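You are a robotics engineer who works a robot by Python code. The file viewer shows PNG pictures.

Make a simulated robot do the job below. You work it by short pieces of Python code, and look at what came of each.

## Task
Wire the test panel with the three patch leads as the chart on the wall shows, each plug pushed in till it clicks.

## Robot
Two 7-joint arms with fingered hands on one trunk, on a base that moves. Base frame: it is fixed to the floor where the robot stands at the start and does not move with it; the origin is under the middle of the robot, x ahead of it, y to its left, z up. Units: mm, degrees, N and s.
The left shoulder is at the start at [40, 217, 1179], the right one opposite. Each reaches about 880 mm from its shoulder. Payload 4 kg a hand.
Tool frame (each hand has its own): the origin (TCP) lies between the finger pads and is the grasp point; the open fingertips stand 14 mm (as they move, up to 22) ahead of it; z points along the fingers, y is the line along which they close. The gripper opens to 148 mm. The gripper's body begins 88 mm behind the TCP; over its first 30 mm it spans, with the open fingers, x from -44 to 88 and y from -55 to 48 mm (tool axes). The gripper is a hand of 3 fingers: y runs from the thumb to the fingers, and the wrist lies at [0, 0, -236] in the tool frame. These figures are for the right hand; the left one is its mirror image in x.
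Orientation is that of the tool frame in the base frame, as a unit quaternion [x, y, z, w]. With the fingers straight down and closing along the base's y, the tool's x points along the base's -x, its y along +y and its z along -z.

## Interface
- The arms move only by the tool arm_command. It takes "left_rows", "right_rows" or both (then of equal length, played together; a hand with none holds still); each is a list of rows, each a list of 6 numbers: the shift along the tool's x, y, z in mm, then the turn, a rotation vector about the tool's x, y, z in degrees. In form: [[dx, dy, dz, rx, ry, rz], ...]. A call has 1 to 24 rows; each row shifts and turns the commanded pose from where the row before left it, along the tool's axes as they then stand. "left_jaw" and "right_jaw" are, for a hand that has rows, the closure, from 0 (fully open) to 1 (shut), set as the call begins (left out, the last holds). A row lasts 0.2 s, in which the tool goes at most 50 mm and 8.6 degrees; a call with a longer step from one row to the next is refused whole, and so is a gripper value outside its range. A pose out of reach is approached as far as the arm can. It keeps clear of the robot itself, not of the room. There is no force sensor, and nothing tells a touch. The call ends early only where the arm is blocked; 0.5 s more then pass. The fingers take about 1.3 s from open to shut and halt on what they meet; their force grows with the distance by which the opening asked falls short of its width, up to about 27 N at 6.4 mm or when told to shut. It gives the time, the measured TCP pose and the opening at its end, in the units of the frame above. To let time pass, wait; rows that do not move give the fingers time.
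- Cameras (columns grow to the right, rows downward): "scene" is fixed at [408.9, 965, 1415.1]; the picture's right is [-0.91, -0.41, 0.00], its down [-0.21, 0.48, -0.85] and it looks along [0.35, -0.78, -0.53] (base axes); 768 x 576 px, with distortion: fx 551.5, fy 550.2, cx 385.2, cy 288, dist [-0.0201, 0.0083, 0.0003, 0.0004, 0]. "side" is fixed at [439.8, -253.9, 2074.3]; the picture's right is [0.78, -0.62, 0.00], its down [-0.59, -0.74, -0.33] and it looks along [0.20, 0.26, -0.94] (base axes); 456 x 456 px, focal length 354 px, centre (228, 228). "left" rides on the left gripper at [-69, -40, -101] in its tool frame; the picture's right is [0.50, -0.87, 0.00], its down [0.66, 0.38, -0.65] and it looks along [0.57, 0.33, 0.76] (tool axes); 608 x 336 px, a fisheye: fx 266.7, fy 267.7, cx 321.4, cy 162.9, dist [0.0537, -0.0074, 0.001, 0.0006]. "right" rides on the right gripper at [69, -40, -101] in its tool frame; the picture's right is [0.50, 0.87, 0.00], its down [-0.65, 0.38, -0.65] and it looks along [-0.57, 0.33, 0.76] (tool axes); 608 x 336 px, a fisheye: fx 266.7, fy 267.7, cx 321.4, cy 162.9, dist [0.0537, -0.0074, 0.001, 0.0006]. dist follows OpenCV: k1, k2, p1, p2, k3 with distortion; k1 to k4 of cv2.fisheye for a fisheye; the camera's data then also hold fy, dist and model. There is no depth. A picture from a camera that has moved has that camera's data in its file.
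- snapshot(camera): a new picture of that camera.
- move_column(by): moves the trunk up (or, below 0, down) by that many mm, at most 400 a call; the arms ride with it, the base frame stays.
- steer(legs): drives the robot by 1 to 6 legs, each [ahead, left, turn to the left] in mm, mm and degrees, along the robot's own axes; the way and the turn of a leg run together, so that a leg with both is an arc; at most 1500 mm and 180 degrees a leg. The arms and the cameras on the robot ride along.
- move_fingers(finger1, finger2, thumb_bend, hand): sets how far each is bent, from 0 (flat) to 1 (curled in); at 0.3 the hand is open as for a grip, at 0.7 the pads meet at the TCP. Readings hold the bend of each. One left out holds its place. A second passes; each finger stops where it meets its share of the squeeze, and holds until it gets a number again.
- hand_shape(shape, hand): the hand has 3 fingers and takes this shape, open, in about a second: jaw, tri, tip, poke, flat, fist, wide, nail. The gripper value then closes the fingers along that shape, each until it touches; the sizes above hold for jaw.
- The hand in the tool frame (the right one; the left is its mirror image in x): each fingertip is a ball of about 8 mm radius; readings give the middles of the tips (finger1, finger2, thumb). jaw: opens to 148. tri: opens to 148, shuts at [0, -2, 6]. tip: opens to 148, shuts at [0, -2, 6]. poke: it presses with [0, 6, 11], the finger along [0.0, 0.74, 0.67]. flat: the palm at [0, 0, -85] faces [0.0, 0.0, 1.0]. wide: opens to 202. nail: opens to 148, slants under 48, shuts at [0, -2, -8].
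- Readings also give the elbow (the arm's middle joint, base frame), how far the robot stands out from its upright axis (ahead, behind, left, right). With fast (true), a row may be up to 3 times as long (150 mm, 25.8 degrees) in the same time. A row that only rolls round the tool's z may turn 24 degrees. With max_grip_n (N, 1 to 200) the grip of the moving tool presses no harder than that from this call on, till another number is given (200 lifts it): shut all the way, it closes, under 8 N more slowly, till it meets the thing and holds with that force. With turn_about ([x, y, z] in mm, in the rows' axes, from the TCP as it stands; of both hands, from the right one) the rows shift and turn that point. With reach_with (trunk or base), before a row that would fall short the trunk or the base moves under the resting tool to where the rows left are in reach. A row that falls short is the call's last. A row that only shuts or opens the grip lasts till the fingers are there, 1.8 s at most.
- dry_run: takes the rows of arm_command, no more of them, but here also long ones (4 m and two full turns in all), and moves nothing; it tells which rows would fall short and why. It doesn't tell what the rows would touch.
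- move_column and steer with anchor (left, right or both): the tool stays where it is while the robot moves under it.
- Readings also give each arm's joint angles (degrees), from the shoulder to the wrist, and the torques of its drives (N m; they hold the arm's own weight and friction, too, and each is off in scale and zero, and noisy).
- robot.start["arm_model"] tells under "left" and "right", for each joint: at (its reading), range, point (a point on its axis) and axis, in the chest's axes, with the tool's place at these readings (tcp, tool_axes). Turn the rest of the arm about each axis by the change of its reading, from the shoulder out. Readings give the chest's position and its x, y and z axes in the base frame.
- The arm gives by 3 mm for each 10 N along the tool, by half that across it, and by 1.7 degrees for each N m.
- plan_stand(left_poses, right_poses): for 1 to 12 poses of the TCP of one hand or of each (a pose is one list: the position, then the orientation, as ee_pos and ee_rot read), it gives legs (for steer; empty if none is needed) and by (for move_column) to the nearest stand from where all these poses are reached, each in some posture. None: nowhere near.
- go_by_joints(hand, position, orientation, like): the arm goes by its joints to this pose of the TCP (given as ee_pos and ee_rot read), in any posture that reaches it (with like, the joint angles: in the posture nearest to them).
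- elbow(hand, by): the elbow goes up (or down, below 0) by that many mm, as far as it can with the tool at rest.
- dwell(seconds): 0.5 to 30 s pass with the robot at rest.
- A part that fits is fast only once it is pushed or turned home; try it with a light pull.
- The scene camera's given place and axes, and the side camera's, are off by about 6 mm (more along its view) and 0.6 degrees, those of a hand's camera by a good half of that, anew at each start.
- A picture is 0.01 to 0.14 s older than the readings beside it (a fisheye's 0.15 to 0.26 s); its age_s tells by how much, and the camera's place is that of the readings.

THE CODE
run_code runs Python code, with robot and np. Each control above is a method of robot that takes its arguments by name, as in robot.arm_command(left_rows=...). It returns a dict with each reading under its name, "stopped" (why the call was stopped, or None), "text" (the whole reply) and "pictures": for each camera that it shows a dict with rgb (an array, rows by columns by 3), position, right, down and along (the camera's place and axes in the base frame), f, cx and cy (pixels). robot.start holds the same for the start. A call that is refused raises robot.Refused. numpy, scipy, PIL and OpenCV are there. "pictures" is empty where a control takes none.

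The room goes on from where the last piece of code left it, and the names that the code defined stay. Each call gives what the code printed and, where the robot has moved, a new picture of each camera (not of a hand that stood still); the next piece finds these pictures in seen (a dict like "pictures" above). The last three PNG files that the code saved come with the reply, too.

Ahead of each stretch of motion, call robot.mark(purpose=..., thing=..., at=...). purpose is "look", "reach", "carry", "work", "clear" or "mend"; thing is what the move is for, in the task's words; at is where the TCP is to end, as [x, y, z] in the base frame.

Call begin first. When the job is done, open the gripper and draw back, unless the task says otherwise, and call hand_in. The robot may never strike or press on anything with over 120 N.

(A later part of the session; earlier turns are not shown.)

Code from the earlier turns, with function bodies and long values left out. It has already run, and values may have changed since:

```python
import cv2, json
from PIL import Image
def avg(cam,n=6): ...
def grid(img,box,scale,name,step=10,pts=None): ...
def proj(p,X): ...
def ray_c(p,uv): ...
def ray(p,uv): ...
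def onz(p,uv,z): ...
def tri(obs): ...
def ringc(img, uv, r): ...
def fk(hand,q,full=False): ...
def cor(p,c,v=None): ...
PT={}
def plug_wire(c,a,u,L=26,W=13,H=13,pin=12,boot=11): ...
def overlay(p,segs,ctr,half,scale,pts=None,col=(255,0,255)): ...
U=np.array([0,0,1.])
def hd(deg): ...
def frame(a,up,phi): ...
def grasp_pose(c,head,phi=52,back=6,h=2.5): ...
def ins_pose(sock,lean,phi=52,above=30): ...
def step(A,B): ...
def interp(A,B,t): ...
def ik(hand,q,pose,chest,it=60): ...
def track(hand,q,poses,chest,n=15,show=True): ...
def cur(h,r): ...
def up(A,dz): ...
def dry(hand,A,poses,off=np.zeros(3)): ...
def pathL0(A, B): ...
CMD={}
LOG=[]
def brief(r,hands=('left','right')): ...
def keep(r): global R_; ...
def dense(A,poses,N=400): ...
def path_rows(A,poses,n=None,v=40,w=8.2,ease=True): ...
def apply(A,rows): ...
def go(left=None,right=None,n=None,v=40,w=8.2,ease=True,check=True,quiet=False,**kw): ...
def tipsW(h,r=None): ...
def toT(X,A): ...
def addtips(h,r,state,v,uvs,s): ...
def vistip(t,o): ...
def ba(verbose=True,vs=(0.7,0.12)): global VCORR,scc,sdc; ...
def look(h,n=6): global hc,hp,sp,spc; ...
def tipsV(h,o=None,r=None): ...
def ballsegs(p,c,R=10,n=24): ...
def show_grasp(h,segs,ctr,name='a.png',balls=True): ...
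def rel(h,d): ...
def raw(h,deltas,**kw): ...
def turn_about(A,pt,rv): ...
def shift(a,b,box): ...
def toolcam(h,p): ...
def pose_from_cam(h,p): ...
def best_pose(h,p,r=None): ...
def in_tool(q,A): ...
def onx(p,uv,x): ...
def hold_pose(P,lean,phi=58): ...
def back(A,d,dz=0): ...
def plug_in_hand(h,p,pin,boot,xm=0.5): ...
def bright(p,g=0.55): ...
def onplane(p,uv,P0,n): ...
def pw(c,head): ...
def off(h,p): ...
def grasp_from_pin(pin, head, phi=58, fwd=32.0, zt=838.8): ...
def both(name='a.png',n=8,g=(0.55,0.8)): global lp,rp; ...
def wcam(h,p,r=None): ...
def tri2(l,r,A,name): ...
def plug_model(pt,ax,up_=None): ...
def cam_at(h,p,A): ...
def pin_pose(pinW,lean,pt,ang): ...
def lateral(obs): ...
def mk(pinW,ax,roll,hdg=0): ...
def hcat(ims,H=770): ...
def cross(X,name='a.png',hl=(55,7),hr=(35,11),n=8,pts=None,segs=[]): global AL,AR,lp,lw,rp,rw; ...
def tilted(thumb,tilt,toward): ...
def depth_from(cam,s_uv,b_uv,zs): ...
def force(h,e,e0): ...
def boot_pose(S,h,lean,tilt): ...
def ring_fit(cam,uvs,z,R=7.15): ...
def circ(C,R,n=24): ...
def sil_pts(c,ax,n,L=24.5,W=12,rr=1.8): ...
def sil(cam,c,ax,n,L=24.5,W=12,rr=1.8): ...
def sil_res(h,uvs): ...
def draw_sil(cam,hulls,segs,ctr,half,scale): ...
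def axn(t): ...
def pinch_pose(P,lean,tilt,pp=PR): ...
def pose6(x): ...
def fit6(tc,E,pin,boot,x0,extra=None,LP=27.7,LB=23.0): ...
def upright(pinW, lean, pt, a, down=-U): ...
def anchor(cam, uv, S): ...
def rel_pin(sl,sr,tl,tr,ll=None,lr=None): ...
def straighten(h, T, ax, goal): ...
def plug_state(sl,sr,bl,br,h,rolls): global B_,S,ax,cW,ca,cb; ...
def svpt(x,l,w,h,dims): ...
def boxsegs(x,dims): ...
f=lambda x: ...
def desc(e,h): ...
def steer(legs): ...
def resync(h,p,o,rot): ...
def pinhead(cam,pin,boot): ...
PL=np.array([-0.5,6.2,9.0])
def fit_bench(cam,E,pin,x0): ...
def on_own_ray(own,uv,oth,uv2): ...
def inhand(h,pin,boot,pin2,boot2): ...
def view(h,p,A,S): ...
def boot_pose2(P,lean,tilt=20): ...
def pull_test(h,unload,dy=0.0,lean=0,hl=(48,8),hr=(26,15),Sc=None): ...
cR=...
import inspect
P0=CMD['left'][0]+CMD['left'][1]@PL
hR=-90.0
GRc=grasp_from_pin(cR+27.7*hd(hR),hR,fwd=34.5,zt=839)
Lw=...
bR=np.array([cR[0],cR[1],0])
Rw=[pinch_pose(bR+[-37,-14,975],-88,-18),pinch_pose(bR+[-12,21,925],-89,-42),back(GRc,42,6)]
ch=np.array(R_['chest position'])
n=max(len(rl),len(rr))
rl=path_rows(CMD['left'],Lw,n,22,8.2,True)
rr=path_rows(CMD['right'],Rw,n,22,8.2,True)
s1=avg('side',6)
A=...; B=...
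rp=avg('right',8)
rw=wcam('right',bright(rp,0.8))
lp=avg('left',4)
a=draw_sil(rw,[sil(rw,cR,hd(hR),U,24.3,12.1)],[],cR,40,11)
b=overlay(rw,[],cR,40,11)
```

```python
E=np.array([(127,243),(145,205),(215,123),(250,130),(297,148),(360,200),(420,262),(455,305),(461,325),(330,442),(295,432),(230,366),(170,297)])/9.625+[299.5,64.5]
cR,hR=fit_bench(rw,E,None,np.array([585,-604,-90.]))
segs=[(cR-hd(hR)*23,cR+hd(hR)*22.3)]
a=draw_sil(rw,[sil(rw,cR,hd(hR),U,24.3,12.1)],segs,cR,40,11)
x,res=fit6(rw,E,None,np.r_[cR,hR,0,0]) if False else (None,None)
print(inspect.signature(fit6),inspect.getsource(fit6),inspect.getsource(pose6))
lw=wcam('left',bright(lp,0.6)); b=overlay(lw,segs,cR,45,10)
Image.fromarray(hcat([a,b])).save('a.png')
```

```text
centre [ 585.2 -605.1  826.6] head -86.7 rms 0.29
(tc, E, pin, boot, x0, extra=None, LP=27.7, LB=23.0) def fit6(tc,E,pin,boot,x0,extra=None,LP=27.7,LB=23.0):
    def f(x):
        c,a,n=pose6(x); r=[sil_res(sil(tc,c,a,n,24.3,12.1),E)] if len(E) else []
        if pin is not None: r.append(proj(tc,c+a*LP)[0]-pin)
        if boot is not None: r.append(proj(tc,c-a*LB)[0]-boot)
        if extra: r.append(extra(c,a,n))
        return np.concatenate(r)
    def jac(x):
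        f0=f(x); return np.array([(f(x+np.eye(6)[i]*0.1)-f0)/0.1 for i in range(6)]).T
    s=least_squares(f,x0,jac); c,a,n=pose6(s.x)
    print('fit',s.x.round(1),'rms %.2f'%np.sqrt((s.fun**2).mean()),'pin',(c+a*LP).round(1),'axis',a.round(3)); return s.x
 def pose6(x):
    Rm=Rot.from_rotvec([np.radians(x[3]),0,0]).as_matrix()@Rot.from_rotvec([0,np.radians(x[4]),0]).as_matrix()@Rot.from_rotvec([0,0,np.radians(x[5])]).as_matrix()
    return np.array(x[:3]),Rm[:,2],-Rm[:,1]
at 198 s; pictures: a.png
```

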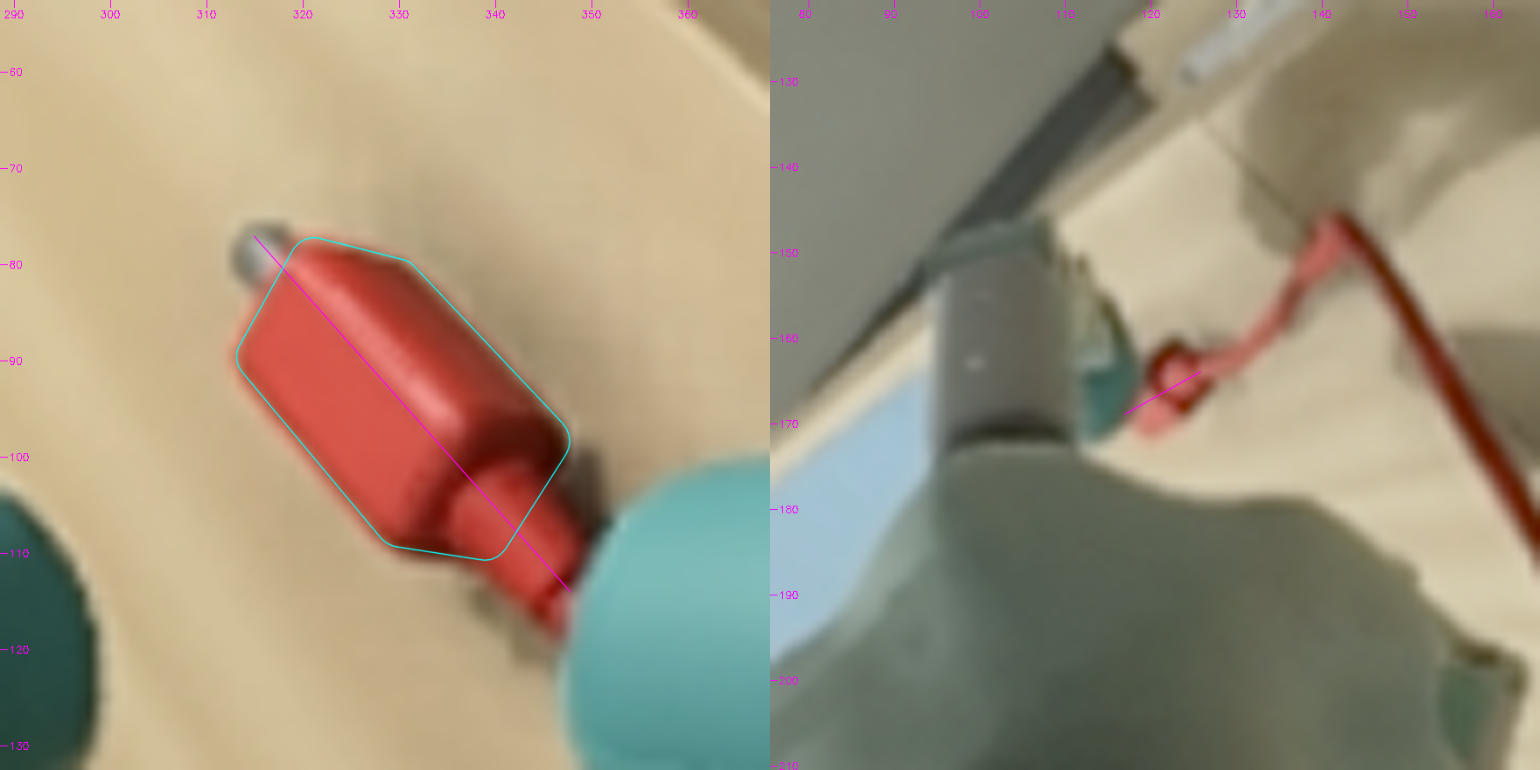

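```python
hR=-87.2
o=off('right',rp)
GR=grasp_from_pin(cR+27.7*hd(hR),hR,fwd=34.3,zt=839)
GRc=(GR[0]-o,GR[1])
robot.mark(purpose='reach',thing='red lead plug (for IN)',at=GR[0].round().tolist())
r=go(right=[back(GRc,16,7),GRc],v=14)
rp=avg('right',8); rw=wcam('right',bright(rp,0.8))
print(GR[0],best_pose('right',rp)[0],off('right',rp))
segs=[(cR-hd(hR)*23,cR+hd(hR)*22.3)]
a=draw_sil(rw,[sil(rw,cR,hd(hR),U,24.3,12.1)],segs,cR,55,7)
b=overlay(rw,[],cR,55,7)
Image.fromarray(hcat([a,b])).save('a.png')
```

```text
rows 6
t 199.3 stopped None base [172.7, -365.5, 0.4] chest [177.6, -364.5, 1175.3]
right [584.4, -598.3, 840.8] off cmd (base) [-0.9  1.1  4.3] rot [-0.1 -0.3  0.2] w 28.3 bend [0.63, 0.63, 0.62] tips [[19.4, 9.9, 6.5], [-19.6, 10.1, 5.4], [0.4, -21.8, 5.8]]
   q [90.4, 7.0, -133.4, 103.3, -144.8, 134.0, 136.6] elbow [577.9, -604.4, 1158.9] tau [16.48, 0.72, 4.26, 0.86, 0.12, 0.15, -0.06]
[ 584.85 -598.49  839.  ] [ 584.74 -598.17  840.26] [-0.56  1.27  3.77]
at 199 s; pictures: scene, right, side, a.png
```

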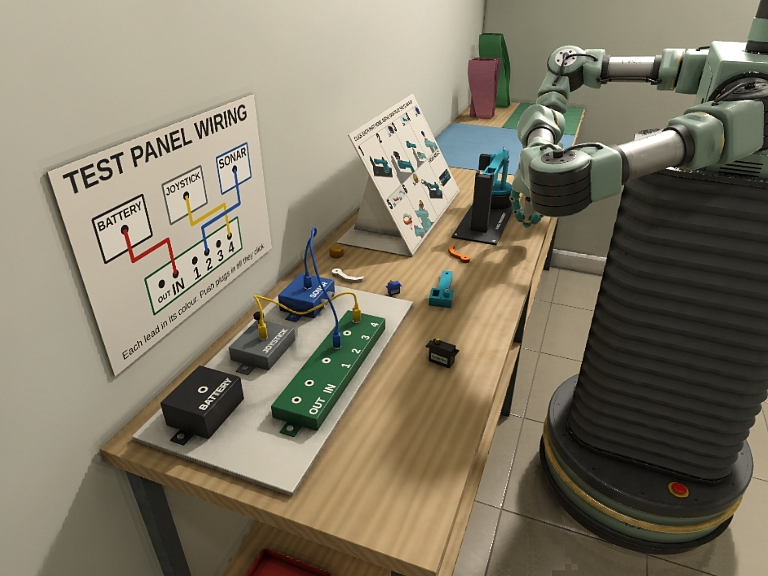

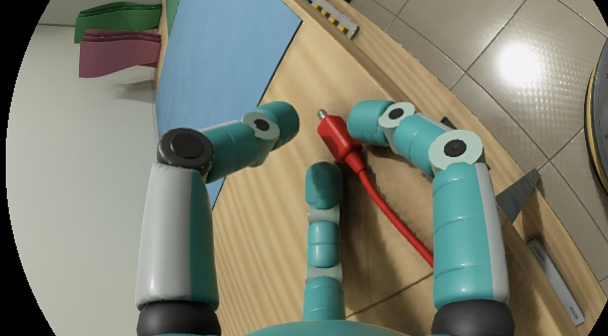

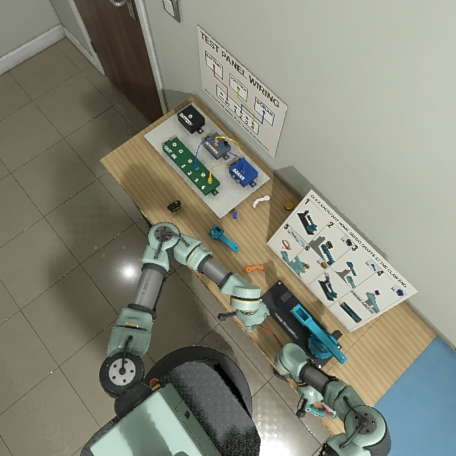

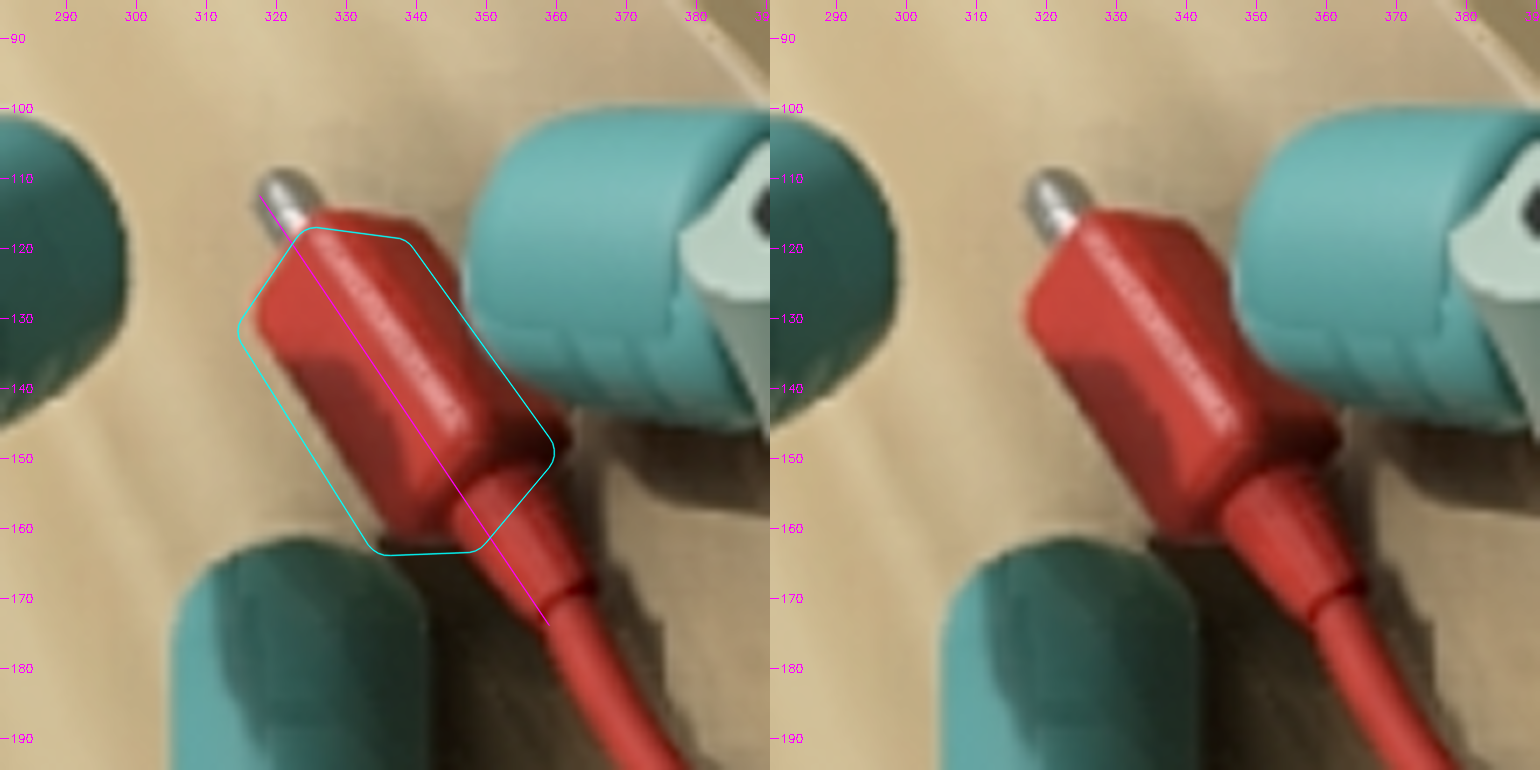

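```python
E=np.array([(255,312),(272,273),(325,208),(370,213),(412,220),(440,256),(570,428),(571,442),(400,543),(385,525),(320,425),(275,355)])/7+[280.5,84.5]
c2,h2=fit_bench(rw,E,None,np.r_[cR[:2],hR])
A=best_pose('right',rp); print(toT(c2,A), A[1].T@hd(h2))
tc=toolcam('right',rp); tc['rgb']=rw['rgb']
x=fit6(tc,E,None,None,np.r_[toT(c2,A)[0],32,0,0])
for nm,t in zip(('f1','f2','th'),np.array(R_['right_fingertips'])@A[1].T+A[0]): d=t-c2; print(nm,'s %.1f up %.1f side %.1f'%(d@hd(h2),d[2],d@hd(h2+90)))
a=draw_sil(rw,[sil(rw,c2,hd(h2),U,24.3,12.1)],[(c2-hd(h2)*23,c2+hd(h2)*22.3)],cR,55,7)
Image.fromarray(a).save('a.png')
for i in range(len(LOG)):
    e=LOG[i]
    if 'right_fingertips' in e and abs(e['right_ee_pos'][2]-839.5)<3: print(i,e['t'],e['right_ee_pos'],e['right_fingertips'],e['right_bend'])
```

```text
centre [ 583.1 -604.9  826.6] head -87.2 rms 0.36
[[ 2.05  8.08 12.86]] [ 0.   -0.53  0.85]
fit [ 1.6  8.4 13.5 34.7  2.2  2.3] rms 0.31 pin [ 2.7 -7.3 36.2] axis [ 0.04 -0.57  0.82]
f1 s -6.3 up 1.7 side -17.4
f2 s -7.5 up 2.3 side 21.6
th s 9.8 up 29.1 side 1.6
12 26.7 [564.7, 51.3, 841.1] [[17.8, 8.7, 5.7], [-17.0, 8.9, 6.4], [0.4, -20.9, 5.8]] [0.64, 0.64, 0.63]
13 27.8 [563.1, 49.7, 838.6] [[12.5, 6.7, 8.0], [-12.9, 6.1, 8.5], [0.4, -20.9, 5.8]] [0.66, 0.66, 0.63]
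14 29.2 [563.2, 49.8, 838.6] [[12.5, 6.7, 8.0], [-12.9, 6.1, 8.5], [0.4, -20.9, 5.8]] [0.66, 0.66, 0.63]
73 140.9 [599.5, -433.4, 840.0] [[18.8, 9.2, 5.6], [-18.8, 10.2, 5.2], [-0.1, -22.4, 5.7]] [0.63, 0.63, 0.63]
74 142.2 [599.2, -436.2, 838.8] [[8.1, 4.0, 7.1], [-16.1, 5.6, 11.8], [-0.1, -22.4, 5.7]] [0.69, 0.63, 0.63]
75 143.4 [599.0, -436.1, 838.7] [[9.2, 5.1, 4.8], [-13.9, 6.2, 11.1], [0.3, -9.1, 5.8]] [0.68, 0.64, 0.69]
108 199.3 [584.4, -598.3, 840.8] [[19.4, 9.9, 6.5], [-19.6, 10.1, 5.4], [0.4, -21.8, 5.8]] [0.63, 0.63, 0.62]
at 199 s; pictures: a.png
```

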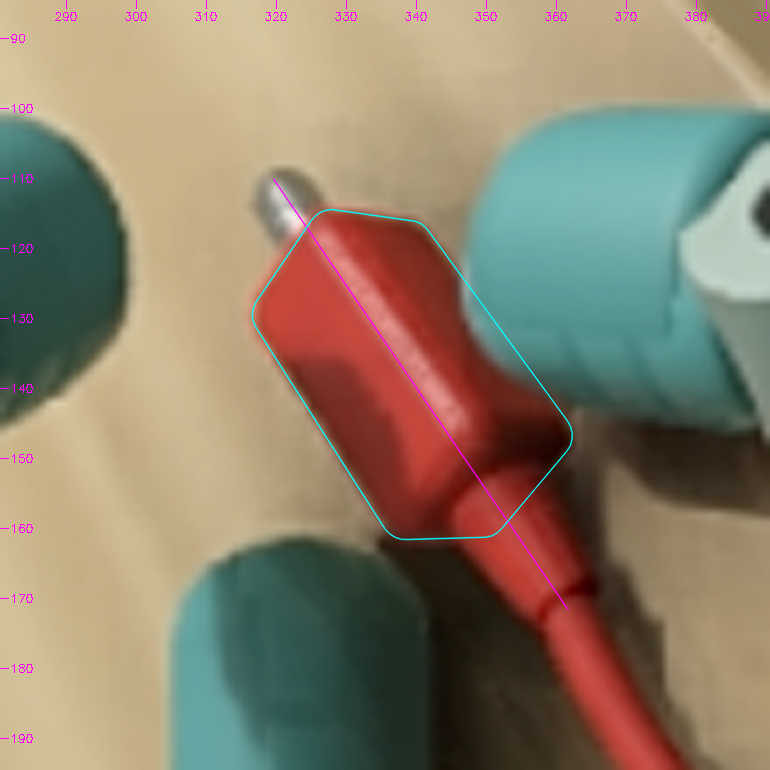

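```python
r=raw('right',[(-1.9,-0.6,0.3)])
r=keep(robot.move_fingers(finger1=0.70,finger2=0.70,hand='right')); brief(r,['right'])
rp=avg('right',6); rw=wcam('right',bright(rp,0.8))
Image.fromarray(overlay(rw,[],c2,55,7)).save('a.png')
```

```text
t 200.1 stopped None base [172.7, -365.5, 0.4] chest [177.7, -364.5, 1175.3]
right [584.4, -599.1, 839.0] off cmd (base) [1.  0.9 2.2] rot [-0.1 -0.3  0.1] w 29.3 bend [0.64, 0.63, 0.62] tips [[17.3, 10.4, 5.2], [-19.6, 10.1, 5.4], [0.4, -21.8, 5.8]]
   q [90.4, 7.2, -133.4, 103.7, -144.9, 134.0, 136.9] elbow [578.5, -603.2, 1157.1] tau [16.51, 0.7, 4.17, 0.78, 0.3, 0.28, 0.03]
t 201.2 stopped None base [172.7, -365.5, 0.4] chest [177.8, -364.8, 1175.2]
right [584.1, -598.4, 839.7] off cmd (base) [0.7 1.6 2.9] rot [-0.1 -0.3  0.2] w 16.8 bend [0.66, 0.66, 0.62] tips [[13.0, 7.4, 7.2], [-12.1, 6.3, 9.2], [0.4, -21.8, 5.8]]
   q [90.3, 7.2, -133.5, 103.6, -144.9, 134.0, 136.9] elbow [578.5, -603.2, 1157.1] tau [18.05, -0.51, 4.38, 0.65, 0.22, 0.43, -0.08]
at 202 s; pictures: scene, right, side, a.png
```

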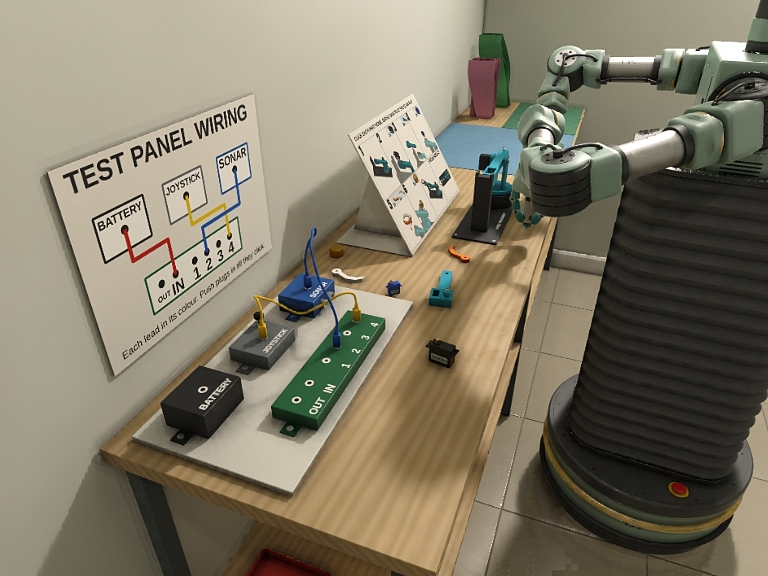

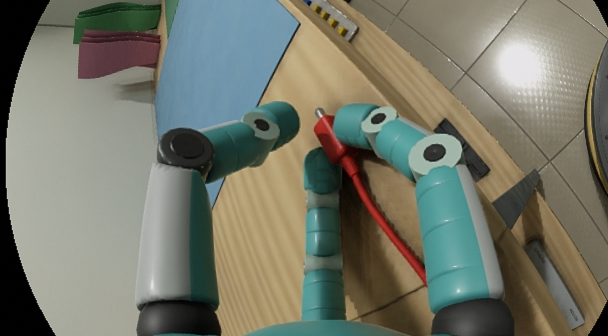

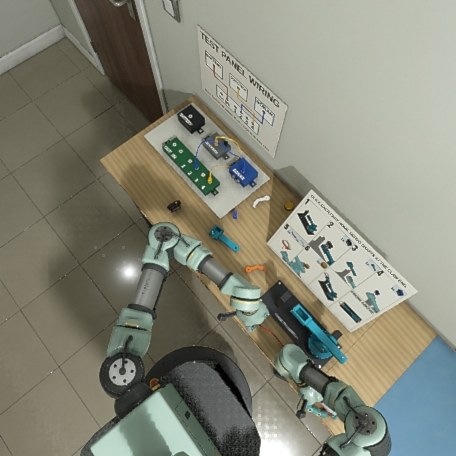

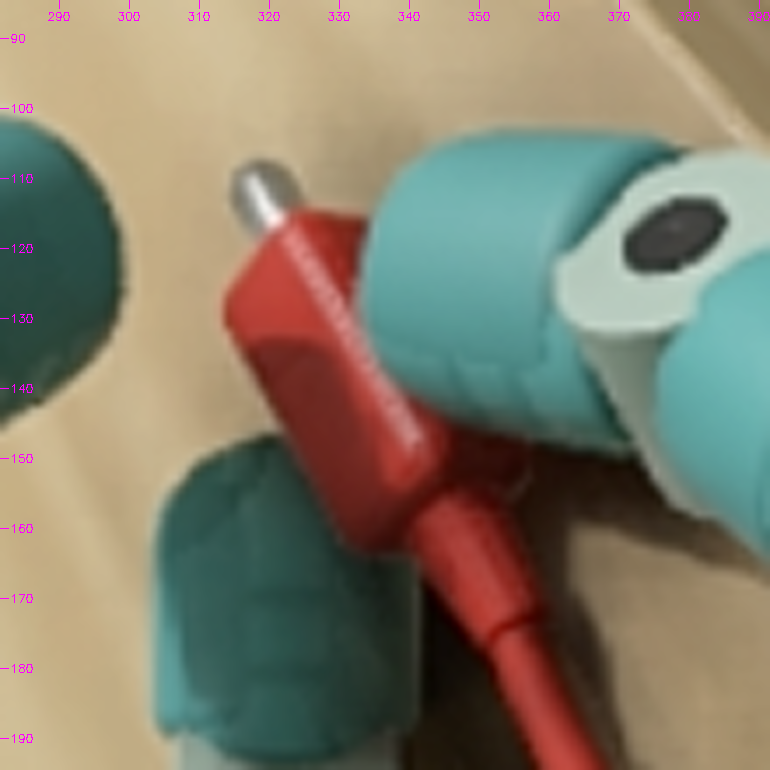

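```python
r=keep(robot.move_fingers(thumb_bend=0.70,hand='right')); brief(r,['right'])
def lt(A):
    z=A[1][:,2]; y=A[1][:,1]; x=A[1][:,0]
    lean=np.degrees(np.arctan2(x[1],x[0]))+90; lean=(lean+180)%360-180
    return 'lean %.0f tilt %.0f'%(lean,np.degrees(np.arctan2(-z@hd(lean),-z[2])))
for i,e in enumerate(LOG):
    if 'left_ee_pos' not in e or i<14 or i>106: continue
    A=cur('left',e); B=cur('right',e)
    print(i,e['t'],e.get('robot x, y, heading'),round(e['chest position'][2]),'L',A[0].round(),lt(A),e['left_grip_width'],'| R',B[0].round(),lt(B),e['right_grip_width'])
rp=avg('right',6); rw=wcam('right',bright(rp,0.8))
Image.fromarray(overlay(rw,[],c2,55,7)).save('a.png')
```

```text
76.8 [177.4, 261.9, -0.2] 1178 L [893. 375. 878.] lean 132 tilt 20 13.6 | R [ 725.  192. 1014.] lean -140 tilt 32 14.6
41 77.5 [177.4, 261.8, -0.2] 1179 L [891. 375. 881.] lean 132 tilt 20 13.5 | R [ 725.  192. 1013.] lean -140 tilt 32 14.6
42 78.0 [177.4, 261.9, -0.1] 1179 L [892. 376. 882.] lean 132 tilt 20 13.6 | R [ 725.  192. 1014.] lean -140 tilt 32 14.6
43 83.1 [177.4, 261.9, -0.1] 1179 L [778. 441. 974.] lean 72 tilt 24 105.1 | R [ 725.  194. 1015.] lean -140 tilt 32 14.6
44 87.4 [177.4, 261.9, -0.1] 1176 L [778. 442. 974.] lean 72 tilt 24 105.1 | R [754. 275. 911.] lean -30 tilt -58 14.6
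45 88.7 [177.4, 261.9, -0.1] 1176 L [778. 442. 974.] lean 72 tilt 24 105.1 | R [754. 275. 912.] lean -30 tilt -58 3.7
46 93.0 [177.4, 261.9, -0.1] 1179 L [779. 441. 974.] lean 72 tilt 24 105.1 | R [771. 248. 900.] lean -129 tilt 46 3.6
47 94.1 [177.4, 261.9, -0.1] 1180 L [778. 441. 974.] lean 72 tilt 24 105.1 | R [767. 246. 889.] lean -129 tilt 48 3.6
48 95.1 [177.4, 261.9, -0.1] 1180 L [778. 441. 974.] lean 72 tilt 24 105.1 | R [768. 248. 879.] lean -129 tilt 48 3.7
49 96.5 [177.4, 261.9, -0.2] 1179 L [778. 442. 973.] lean 72 tilt 24 105.1 | R [773. 250. 882.] lean -126 tilt 23 3.2
50 97.4 [177.4, 261.9, -0.1] 1179 L [778. 442. 973.] lean 72 tilt 24 105.1 | R [771. 251. 883.] lean -126 tilt 23 0.2
51 98.5 [177.4, 261.9, -0.1] 1179 L [778. 442. 973.] lean 72 tilt 24 105.1 | R [768. 253. 877.] lean -127 tilt 23 0.2
52 100.9 [177.4, 261.9, -0.1] 1179 L [778. 442. 973.] lean 72 tilt 24 105.1 | R [773. 251. 902.] lean -122 tilt 20 27.2
53 102.2 [177.4, 261.9, -0.1] 1179 L [778. 442. 973.] lean 72 tilt 24 105.1 | R [774. 250. 902.] lean -122 tilt 20 10.7
54 103.3 [177.4, 261.9, -0.1] 1178 L [778. 442. 973.] lean 72 tilt 24 105.1 | R [774. 252. 896.] lean -122 tilt 20 12.4
55 104.3 [177.4, 261.9, -0.1] 1178 L [778. 442. 973.] lean 72 tilt 24 105.1 | R [775. 252. 891.] lean -122 tilt 20 12.5
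56 105.3 [177.4, 261.9, -0.2] 1180 L [777. 440. 975.] lean 72 tilt 24 105.1 | R [773. 252. 889.] lean -122 tilt 21 13.8
57 106.3 [177.4, 261.9, -0.2] 1179 L [778. 441. 973.] lean 72 tilt 24 105.1 | R [774. 251. 890.] lean -122 tilt 20 13.8
58 107.6 [177.4, 261.8, -0.1] 1179 L [778. 441. 973.] lean 72 tilt 24 105.1 | R [773. 248. 876.] lean -122 tilt 20 25.1
59 108.5 [177.4, 261.9, -0.1] 1179 L [778. 442. 973.] lean 72 tilt 24 105.1 | R [772. 251. 878.] lean -122 tilt 20 14.1
60 109.4 [177.4, 261.9, -0.1] 1180 L [778. 441. 973.] lean 72 tilt 24 105.1 | R [773. 249. 881.] lean -122 tilt 20 14.1
61 114.1 [177.4, 261.9, -0.1] 1181 L [778. 440. 973.] lean 72 tilt 24 105.1 | R [625.  61. 992.] lean -80 tilt 5 81.9
62 118.2 [177.4, 261.9, -0.1] 1179 L [653. 258. 853.] lean -13 tilt 6 55.5 | R [624.  60. 991.] lean -80 tilt 5 81.9
63 119.5 [177.4, 261.9, -0.1] 1179 L [653. 258. 853.] lean -13 tilt 6 31.3 | R [624.  60. 991.] lean -80 tilt 5 81.9
64 121.5 [177.4, 261.9, -0.1] 1179 L [609. 268. 857.] lean -13 tilt -21 34.4 | R [624.  59. 991.] lean -80 tilt 5 81.9
65 122.7 [177.4, 261.9, -0.1] 1179 L [596. 272. 850.] lean -13 tilt -21 33.3 | R [624.  60. 991.] lean -80 tilt 5 81.9
66 124.3 [177.4, 261.9, -0.1] 1179 L [620. 265. 850.] lean -8 tilt -21 31.9 | R [624.  60. 991.] lean -80 tilt 5 81.9
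67 128.8 [177.4, 261.9, -0.1] 1176 L [592. 406. 914.] lean 92 tilt -58 56.6 | R [ 547.   -4. 1002.] lean -88 tilt 0 24.8
68 132.0 [171.9, -206.5, -0.6] 1177 L [585. -63. 914.] lean 92 tilt -58 56.6 | R [ 541. -474. 1004.] lean -88 tilt -0 24.8
69 133.5 [171.8, -206.5, -0.6] 1177 L [594. -40. 840.] lean 90 tilt -58 26.3 | R [ 541. -477. 1002.] lean -88 tilt 0 24.8
70 134.6 [171.8, -206.4, -0.6] 1177 L [594. -41. 839.] lean 90 tilt -58 15.6 | R [ 541. -477. 1002.] lean -88 tilt -0 24.8
71 135.5 [171.8, -206.4, -0.6] 1177 L [594. -41. 839.] lean 90 tilt -58 3.9 | R [ 541. -477. 1002.] lean -88 tilt -0 24.8
72 139.5 [171.8, -206.4, -0.6] 1176 L [592. -92. 883.] lean 95 tilt 15 4.9 | R [ 602. -399.  868.] lean -88 tilt -58 28.0
73 140.9 [171.8, -206.4, -0.6] 1176 L [591. -93. 883.] lean 95 tilt 15 4.9 | R [ 600. -433.  840.] lean -88 tilt -58 28.2
74 142.2 [171.8, -206.4, -0.6] 1176 L [591. -93. 882.] lean 95 tilt 15 4.9 | R [ 599. -436.  839.] lean -88 tilt -58 12.5
75 143.4 [171.8, -206.4, -0.6] 1176 L [591. -93. 882.] lean 95 tilt 15 4.9 | R [ 599. -436.  839.] lean -88 tilt -58 1.4
76 147.2 [171.8, -206.4, -0.6] 1177 L [ 575.  -86. 1016.] lean 108 tilt 30 5.0 | R [ 569. -350. 1017.] lean -97 tilt 26 2.3
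77 150.4 [194.0, 305.0, 0.0] 1177 L [ 592.  431. 1017.] lean 108 tilt 30 5.0 | R [ 590.  167. 1016.] lean -97 tilt 26 2.3
78 153.7 [194.0, 304.9, 0.0] 1177 L [768. 352. 899.] lean 113 tilt 33 5.0 | R [809. 140. 971.] lean -92 tilt 35 2.3
79 154.6 [194.0, 304.9, 0.0] 1177 L [766. 350. 891.] lean 113 tilt 31 5.0 | R [809. 140. 971.] lean -92 tilt 35 2.3
80 155.9 [194.0, 304.9, 0.0] 1177 L [768. 350. 881.] lean 113 tilt 31 5.2 | R [809. 140. 971.] lean -92 tilt 35 2.3
81 156.8 [194.0, 304.9, 0.0] 1177 L [768. 352. 872.] lean 113 tilt 31 5.2 | R [809. 140. 971.] lean -92 tilt 35 2.3
82 158.4 [194.0, 304.9, 0.0] 1177 L [770. 346. 900.] lean 114 tilt 20 26.0 | R [809. 140. 971.] lean -92 tilt 35 2.3
83 159.7 [194.0, 304.9, 0.0] 1177 L [770. 345. 900.] lean 114 tilt 20 10.6 | R [809. 140. 971.] lean -92 tilt 35 2.3
84 161.3 [194.0, 304.9, 0.0] 1176 L [770. 343. 891.] lean 114 tilt 21 11.8 | R [808. 139. 971.] lean -92 tilt 35 2.3
85 162.3 [194.0, 305.0, 0.0] 1177 L [770. 344. 889.] lean 114 tilt 21 14.3 | R [807. 139. 973.] lean -92 tilt 35 2.3
86 163.3 [194.0, 304.9, 0.0] 1176 L [771. 344. 892.] lean 114 tilt 20 11.9 | R [808. 140. 972.] lean -92 tilt 35 2.3
87 164.4 [194.0, 305.0, 0.0] 1176 L [771. 345. 877.] lean 114 tilt 20 24.8 | R [808. 140. 971.] lean -92 tilt 35 2.3
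88 165.4 [194.0, 304.9, 0.0] 1176 L [770. 345. 879.] lean 114 tilt 20 14.0 | R [808. 139. 971.] lean -92 tilt 35 2.3
89 166.1 [194.0, 304.9, 0.0] 1175 L [770. 345. 881.] lean 114 tilt 20 13.6 | R [809. 139. 971.] lean -92 tilt 35 2.3
90 168.8 [194.0, 304.9, 0.0] 1178 L [810. 413. 952.] lean 85 tilt 22 58.7 | R [892. 206. 912.] lean -127 tilt 36 2.3
91 169.7 [194.0, 304.9, 0.0] 1178 L [810. 413. 951.] lean 85 tilt 22 58.7 | R [890. 203. 899.] lean -127 tilt 36 2.3
92 170.8 [194.0, 304.9, 0.0] 1177 L [810. 413. 952.] lean 85 tilt 22 58.7 | R [890. 203. 892.] lean -127 tilt 36 3.2
93 171.7 [194.0, 304.9, 0.0] 1177 L [810. 413. 952.] lean 85 tilt 22 58.7 | R [889. 203. 888.] lean -127 tilt 36 3.2
94 174.1 [194.0, 304.9, 0.0] 1178 L [810. 414. 951.] lean 85 tilt 22 58.7 | R [898. 206. 913.] lean -118 tilt 22 28.6
95 174.6 [194.0, 304.9, 0.0] 1178 L [810. 414. 951.] lean 85 tilt 22 58.7 | R [899. 202. 912.] lean -118 tilt 22 28.6
96 176.0 [194.0, 304.9, 0.0] 1178 L [810. 414. 951.] lean 85 tilt 22 58.7 | R [898. 203. 912.] lean -118 tilt 22 11.3
97 177.8 [194.0, 304.9, 0.0] 1178 L [810. 416. 952.] lean 85 tilt 22 58.7 | R [899. 203. 901.] lean -118 tilt 23 14.9
98 178.8 [194.1, 305.0, 0.0] 1177 L [811. 415. 952.] lean 85 tilt 22 58.7 | R [898. 202. 902.] lean -118 tilt 22 14.7
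99 180.1 [194.0, 304.9, 0.0] 1177 L [811. 415. 951.] lean 85 tilt 22 58.7 | R [898. 201. 887.] lean -118 tilt 22 26.7
100 181.3 [194.0, 305.0, 0.0] 1177 L [811. 415. 951.] lean 85 tilt 22 58.7 | R [899. 203. 889.] lean -118 tilt 22 13.3
101 182.2 [194.0, 304.9, 0.0] 1177 L [811. 415. 950.] lean 85 tilt 22 58.7 | R [899. 203. 889.] lean -118 tilt 22 13.2
102 186.0 [194.0, 304.9, 0.0] 1178 L [586. 445. 912.] lean 92 tilt -58 58.7 | R [ 552.   41. 1002.] lean -87 tilt 0 56.9
103 190.2 [172.7, -365.6, 0.4] 1177 L [ 567. -223.  914.] lean 92 tilt -58 58.7 | R [ 534. -626. 1002.] lean -87 tilt -0 56.9
104 191.7 [172.7, -365.5, 0.4] 1177 L [ 566. -192.  840.] lean 92 tilt -58 28.1 | R [ 534. -630. 1003.] lean -87 tilt -0 56.9
105 192.6 [172.7, -365.5, 0.4] 1177 L [ 567. -191.  838.] lean 92 tilt -58 15.7 | R [ 534. -629. 1003.] lean -87 tilt -0 56.9
106 193.6 [172.7, -365.5, 0.4] 1177 L [ 567. -191.  838.] lean 92 tilt -58 4.1 | R [ 534. -629. 1003.] lean -87 tilt -0 56.9
at 202 s; pictures: scene, right, side, a.png
```

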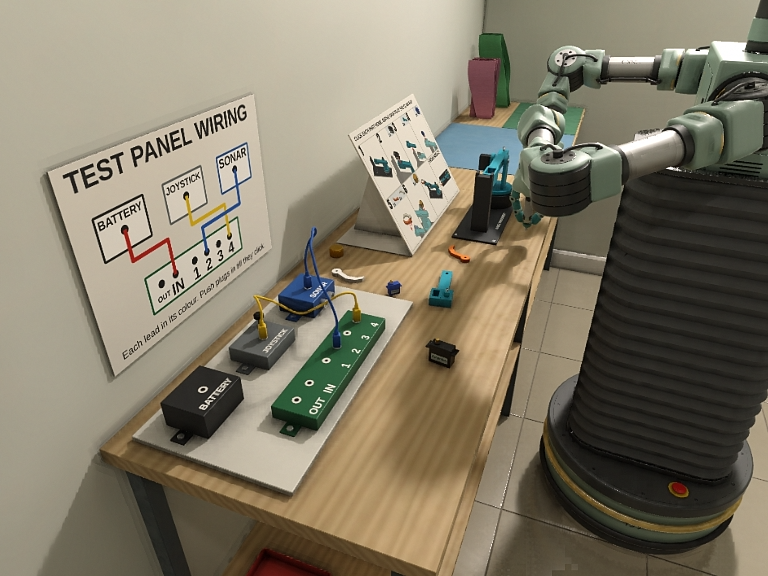

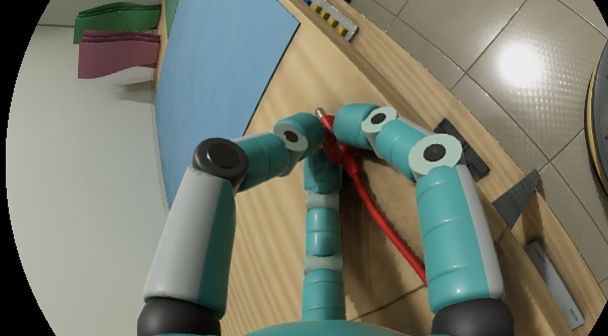

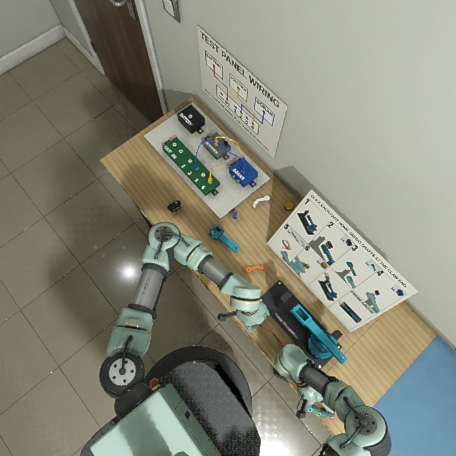

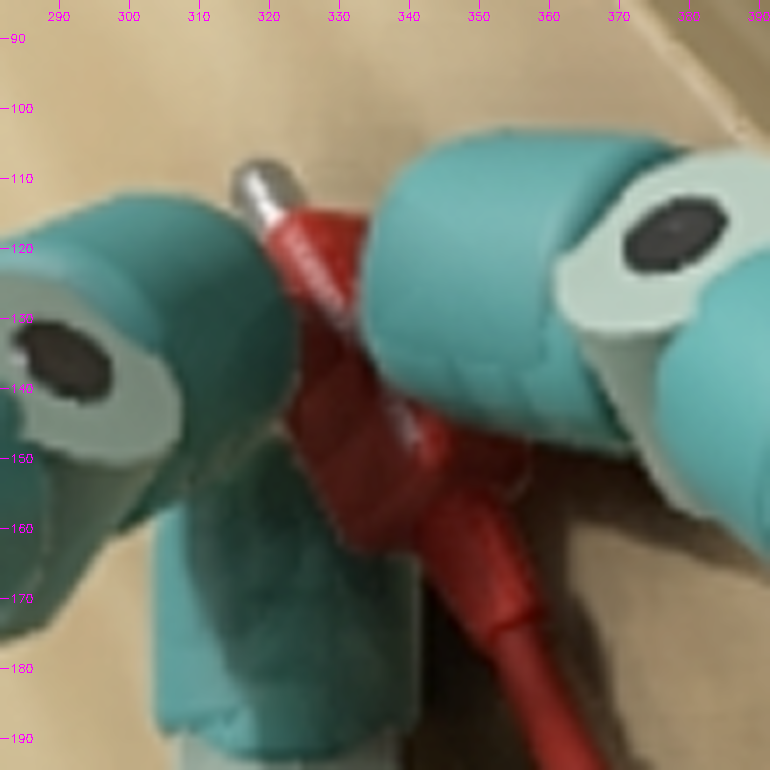

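```python
PR2=np.array([0.4,6.8,8.2])
P1=CMD['right'][0]+CMD['right'][1]@PR2
Rw=[pinch_pose(P1+[0,3,12],-87.2,-58,PR2),pinch_pose(P1+[-4,26,55],-89,-38,PR2),pinch_pose(P1+[-8,62,120],-93,-8,PR2),pinch_pose([575,-512,1010],-100,28,PR2)]
Lw=[pinch_pose([578,-252,930],100,21,PL),pinch_pose([580,-258,1010],108,30,PL)]
ch=np.array(R_['chest position'])
track('left',np.array(R_['left_joint angles']),Lw,ch); track('right',np.array(R_['right_joint angles']),Rw,ch)
rl=path_rows(CMD['left'],Lw,15,22,8.2,True); rr=path_rows(CMD['right'],Rw,15,22,8.2,True); n=max(len(rl),len(rr)); print(len(rl),len(rr))
rl=path_rows(CMD['left'],Lw,n,22,8.2,True); rr=path_rows(CMD['right'],Rw,n,22,8.2,True)
A,B=CMD['left'],CMD['right']; ds=[]
for a,b in zip(rl,rr):
    A=apply(A,[a]); B=apply(B,[b]); la=[A[0]-A[1][:,2]*s for s in np.linspace(0,236,9)]; lb=[B[0]-B[1][:,2]*s for s in np.linspace(0,236,9)]
    ds.append((round(min(np.linalg.norm(x-y) for x in la for y in lb)),round(np.linalg.norm(A[0]-B[0]))))
print(ds)
if min(d[0] for d in ds)>135:
    robot.mark(purpose='carry',thing='red lead',at=Rw[-1][0].round().tolist())
    r=go(left=Lw,right=Rw,n=n,v=22)
    lp=avg('left',6); rp=avg('right',6)
    Image.fromarray(np.vstack([cv2.resize(bright(lp,0.7)['rgb'],None,fx=2,fy=2,interpolation=cv2.INTER_CUBIC),cv2.resize(bright(rp,0.8)['rgb'],None,fx=2,fy=2,interpolation=cv2.INTER_CUBIC)])).save('a.png')
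```

```text
left [ 577. -243.  936.] q [  75.   47.  -74.  127. -123.   94.  149.] err 0.0 worst 0.0 elbow [ 474.  102. 1113.] wrist [ 562. -160. 1156.]
left [ 577. -248. 1015.] q [  77.   50.  -63.  131. -117.   93.  159.] err 0.0 worst 0.0 elbow [ 463.  117. 1131.] wrist [ 541. -136. 1219.]
right [ 583. -597.  849.] q [  91.    7. -133.  103. -144.  134.  136.] err 0.0 worst 0.0 elbow [ 579. -602. 1164.] wrist [ 574. -397.  974.]
right [ 580. -578.  892.] q [  96.   20. -118.  115. -139.  128.  137.] err 0.1 worst 0.1 elbow [ 564. -683. 1201.] wrist [ 577. -433. 1078.]
right [ 575. -547.  956.] q [  95.   39.  -94.  122. -127.  117.  137.] err 0.2 worst 0.2 elbow [ 515. -786. 1201.] wrist [ 577. -514. 1189.]
right [ 574. -522. 1014.] q [  80.   57.  -68.  127. -108.   92.  142.] err 0.3 worst 0.3 elbow [ 433. -872. 1151.] wrist [ 554. -631. 1222.]
15 15
[(173, 358), (186, 351), (205, 344), (226, 338), (248, 331), (271, 323), (292, 316), (298, 309), (299, 302), (297, 297), (291, 291), (286, 286), (281, 281), (276, 276), (273, 273)]
rows 15
t 206.6 stopped None base [172.7, -365.5, 0.4] chest [178.3, -364.8, 1175.0]
left [575.4, -248.1, 1016.0] off cmd (base) [-2.   0.4  1.3] rot [ 0.5 -0.4 -0. ] w 4.0 bend [0.66, 0.65, 0.7] tips [[-12.4, 5.7, 7.9], [13.7, 7.5, 8.2], [0.4, -8.1, 6.2]]
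   q [77.2, 50.4, -62.6, 132.4, -117.5, 94.5, 159.8] elbow [461.5, 116.4, 1132.7] tau [14.47, 1.32, 6.23, -0.01, -0.12, -0.32, 0.01]
right [573.3, -522.0, 1014.9] off cmd (base) [-0.4 -0.2  0.8] rot [-0.1 -0.1  0.4] w 4.9 bend [0.66, 0.66, 0.7] tips [[13.0, 7.4, 7.2], [-12.1, 6.3, 9.2], [0.0, -8.1, 5.9]]
   q [79.9, 57.1, -65.8, 128.3, -108.3, 93.4, 142.6] elbow [436.1, -872.8, 1151.5] tau [13.34, 1.64, 6.66, 0.01, 0.09, -0.26, -0.03]
at 207 s; pictures: scene, right, left, side, a.png
```

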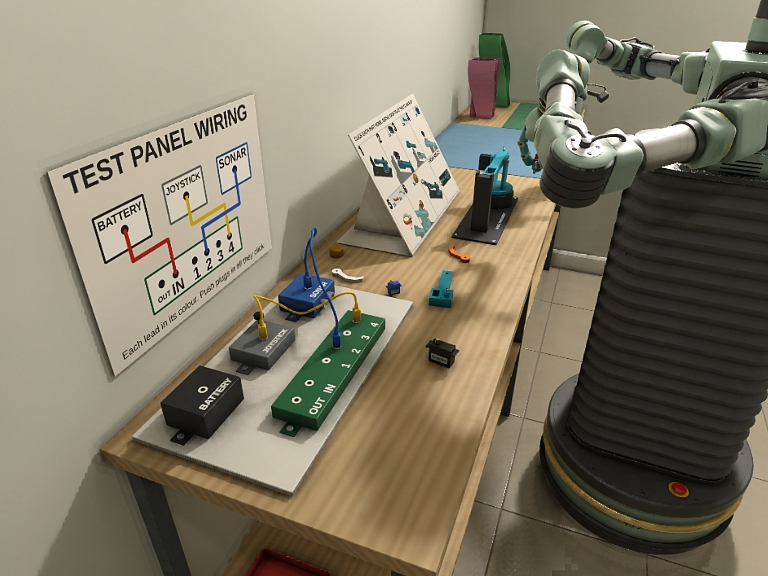

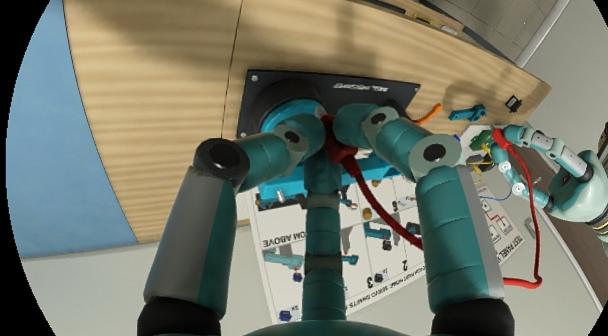

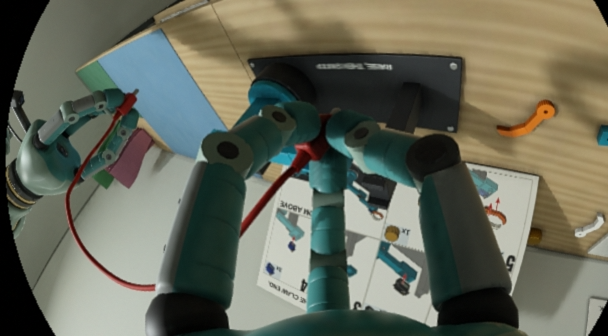

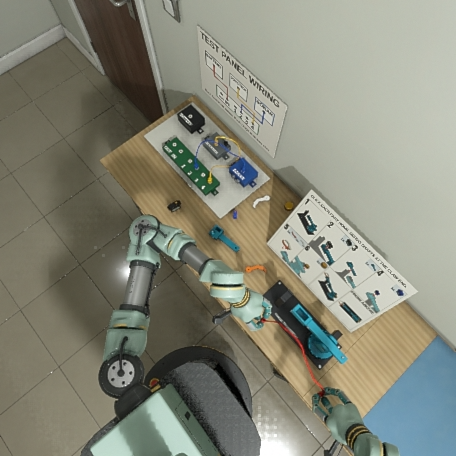

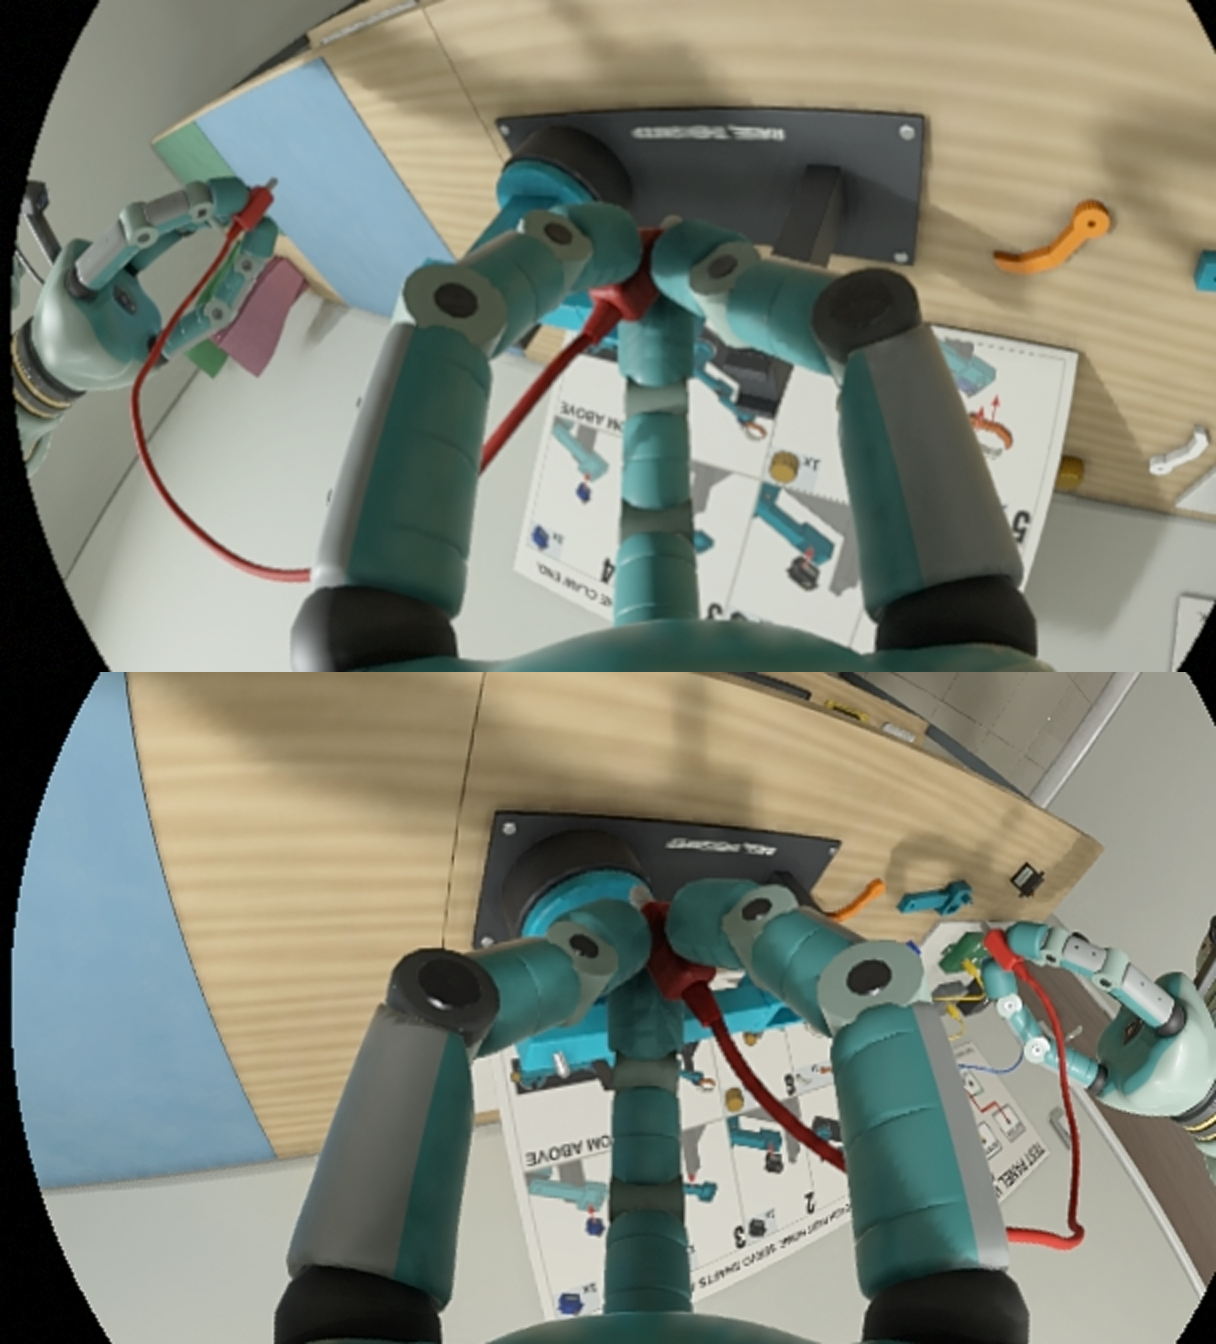

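```python
lp=avg('left',10); rp=avg('right',10); lw,rw=wcam('left',bright(lp,0.65)),wcam('right',bright(rp,0.75)); AL=best_pose('left',lp); AR=best_pose('right',rp)
pl=AL[0]+AL[1]@PL; pr=AR[0]+AR[1]@PR2
ims=[overlay(lw,[],pl,48,8),overlay(rw,[],pl,24,16),overlay(rw,[],pr,48,8),overlay(lw,[],pr,24,16)]
Image.fromarray(hcat(ims[:2])).save('a.png'); Image.fromarray(hcat(ims[2:])).save('b.png')
mR=np.zeros((336,608),np.uint8); mL=mR.copy()
cv2.fillPoly(mR,[np.array([(135,336),(145,295),(190,168),(196,145),(222,136),(248,138),(275,122),(300,112),(315,104),(335,110),(355,102),(385,104),(425,130),(455,138),(464,160),(482,172),(505,290),(515,305),(515,336),(428,336),(420,230),(412,172),(365,150),(345,160),(345,325),(303,325),(304,160),(275,172),(242,192),(232,300),(220,336)])],1)
cv2.fillPoly(mL,[np.array([(145,336),(160,290),(196,162),(205,135),(235,128),(262,108),(295,100),(330,110),(362,110),(410,135),(445,133),(462,160),(485,200),(512,290),(520,336),(430,336),(435,290),(418,182),(370,165),(348,155),(350,310),(308,310),(310,160),(290,150),(248,178),(233,300),(228,336)])],1)
mR[318:]=1; mL[308:]=1
DR=cv2.distanceTransform(1-mR,cv2.DIST_L2,5); DL=cv2.distanceTransform(1-mL,cv2.DIST_L2,5)
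def vis(h,p,A,X):
    c=cam_at(h,p,A); uv=proj(c,X); D=DR if h=='right' else DL
    if (uv[:,0]<40).any() or (uv[:,0]>590).any() or (uv[:,1]<8).any() or (uv[:,1]>325).any(): return -1
    return min(D[int(v),int(u)] for u,v in uv)
Sb=np.array(PT['bat'],float); Si=np.array(PT['in'],float)
for xy in[(745,402),(760,415),(730,400),(720,380)]:
  for z in(935,965,995):
    s=''
    for lean,tilt in[(-140,32),(-130,32),(-115,32),(-100,32),(-140,15),(-130,15),(-115,15),(-100,15)]:
        A=pinch_pose([*xy,z],lean,tilt,PR2); s+=' %4.0f'%vis('right',rp,A,np.array([Sb,Sb+U*20,Sb+U*45]))
    print(xy,z,s)
```

```text
(745, 402) 935     4    0    0    1    3    0    0   26
(745, 402) 965    17    0    0    0    4    0    2   18
(745, 402) 995    24    0    0    0    4    0    0   11
(760, 415) 935     3    0    0    0    0    0    0   23
(760, 415) 965    15    0    0    0    2    0    0   15
(760, 415) 995    22    0    0    0    6    0    0    5
(730, 400) 935     0    0    4    0    1    0    0   22
(730, 400) 965    11    0    0    0    2    0    6   14
(730, 400) 995    19    0    0    0    0    0    0    8
(720, 380) 935     8    0    1    5   10    0    0   30
(720, 380) 965    17    0    0    0   10    0    0   23
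(720, 380) 995    26    0    0    0   11    0    0   17
at 207 s; pictures: a.png, b.png
```

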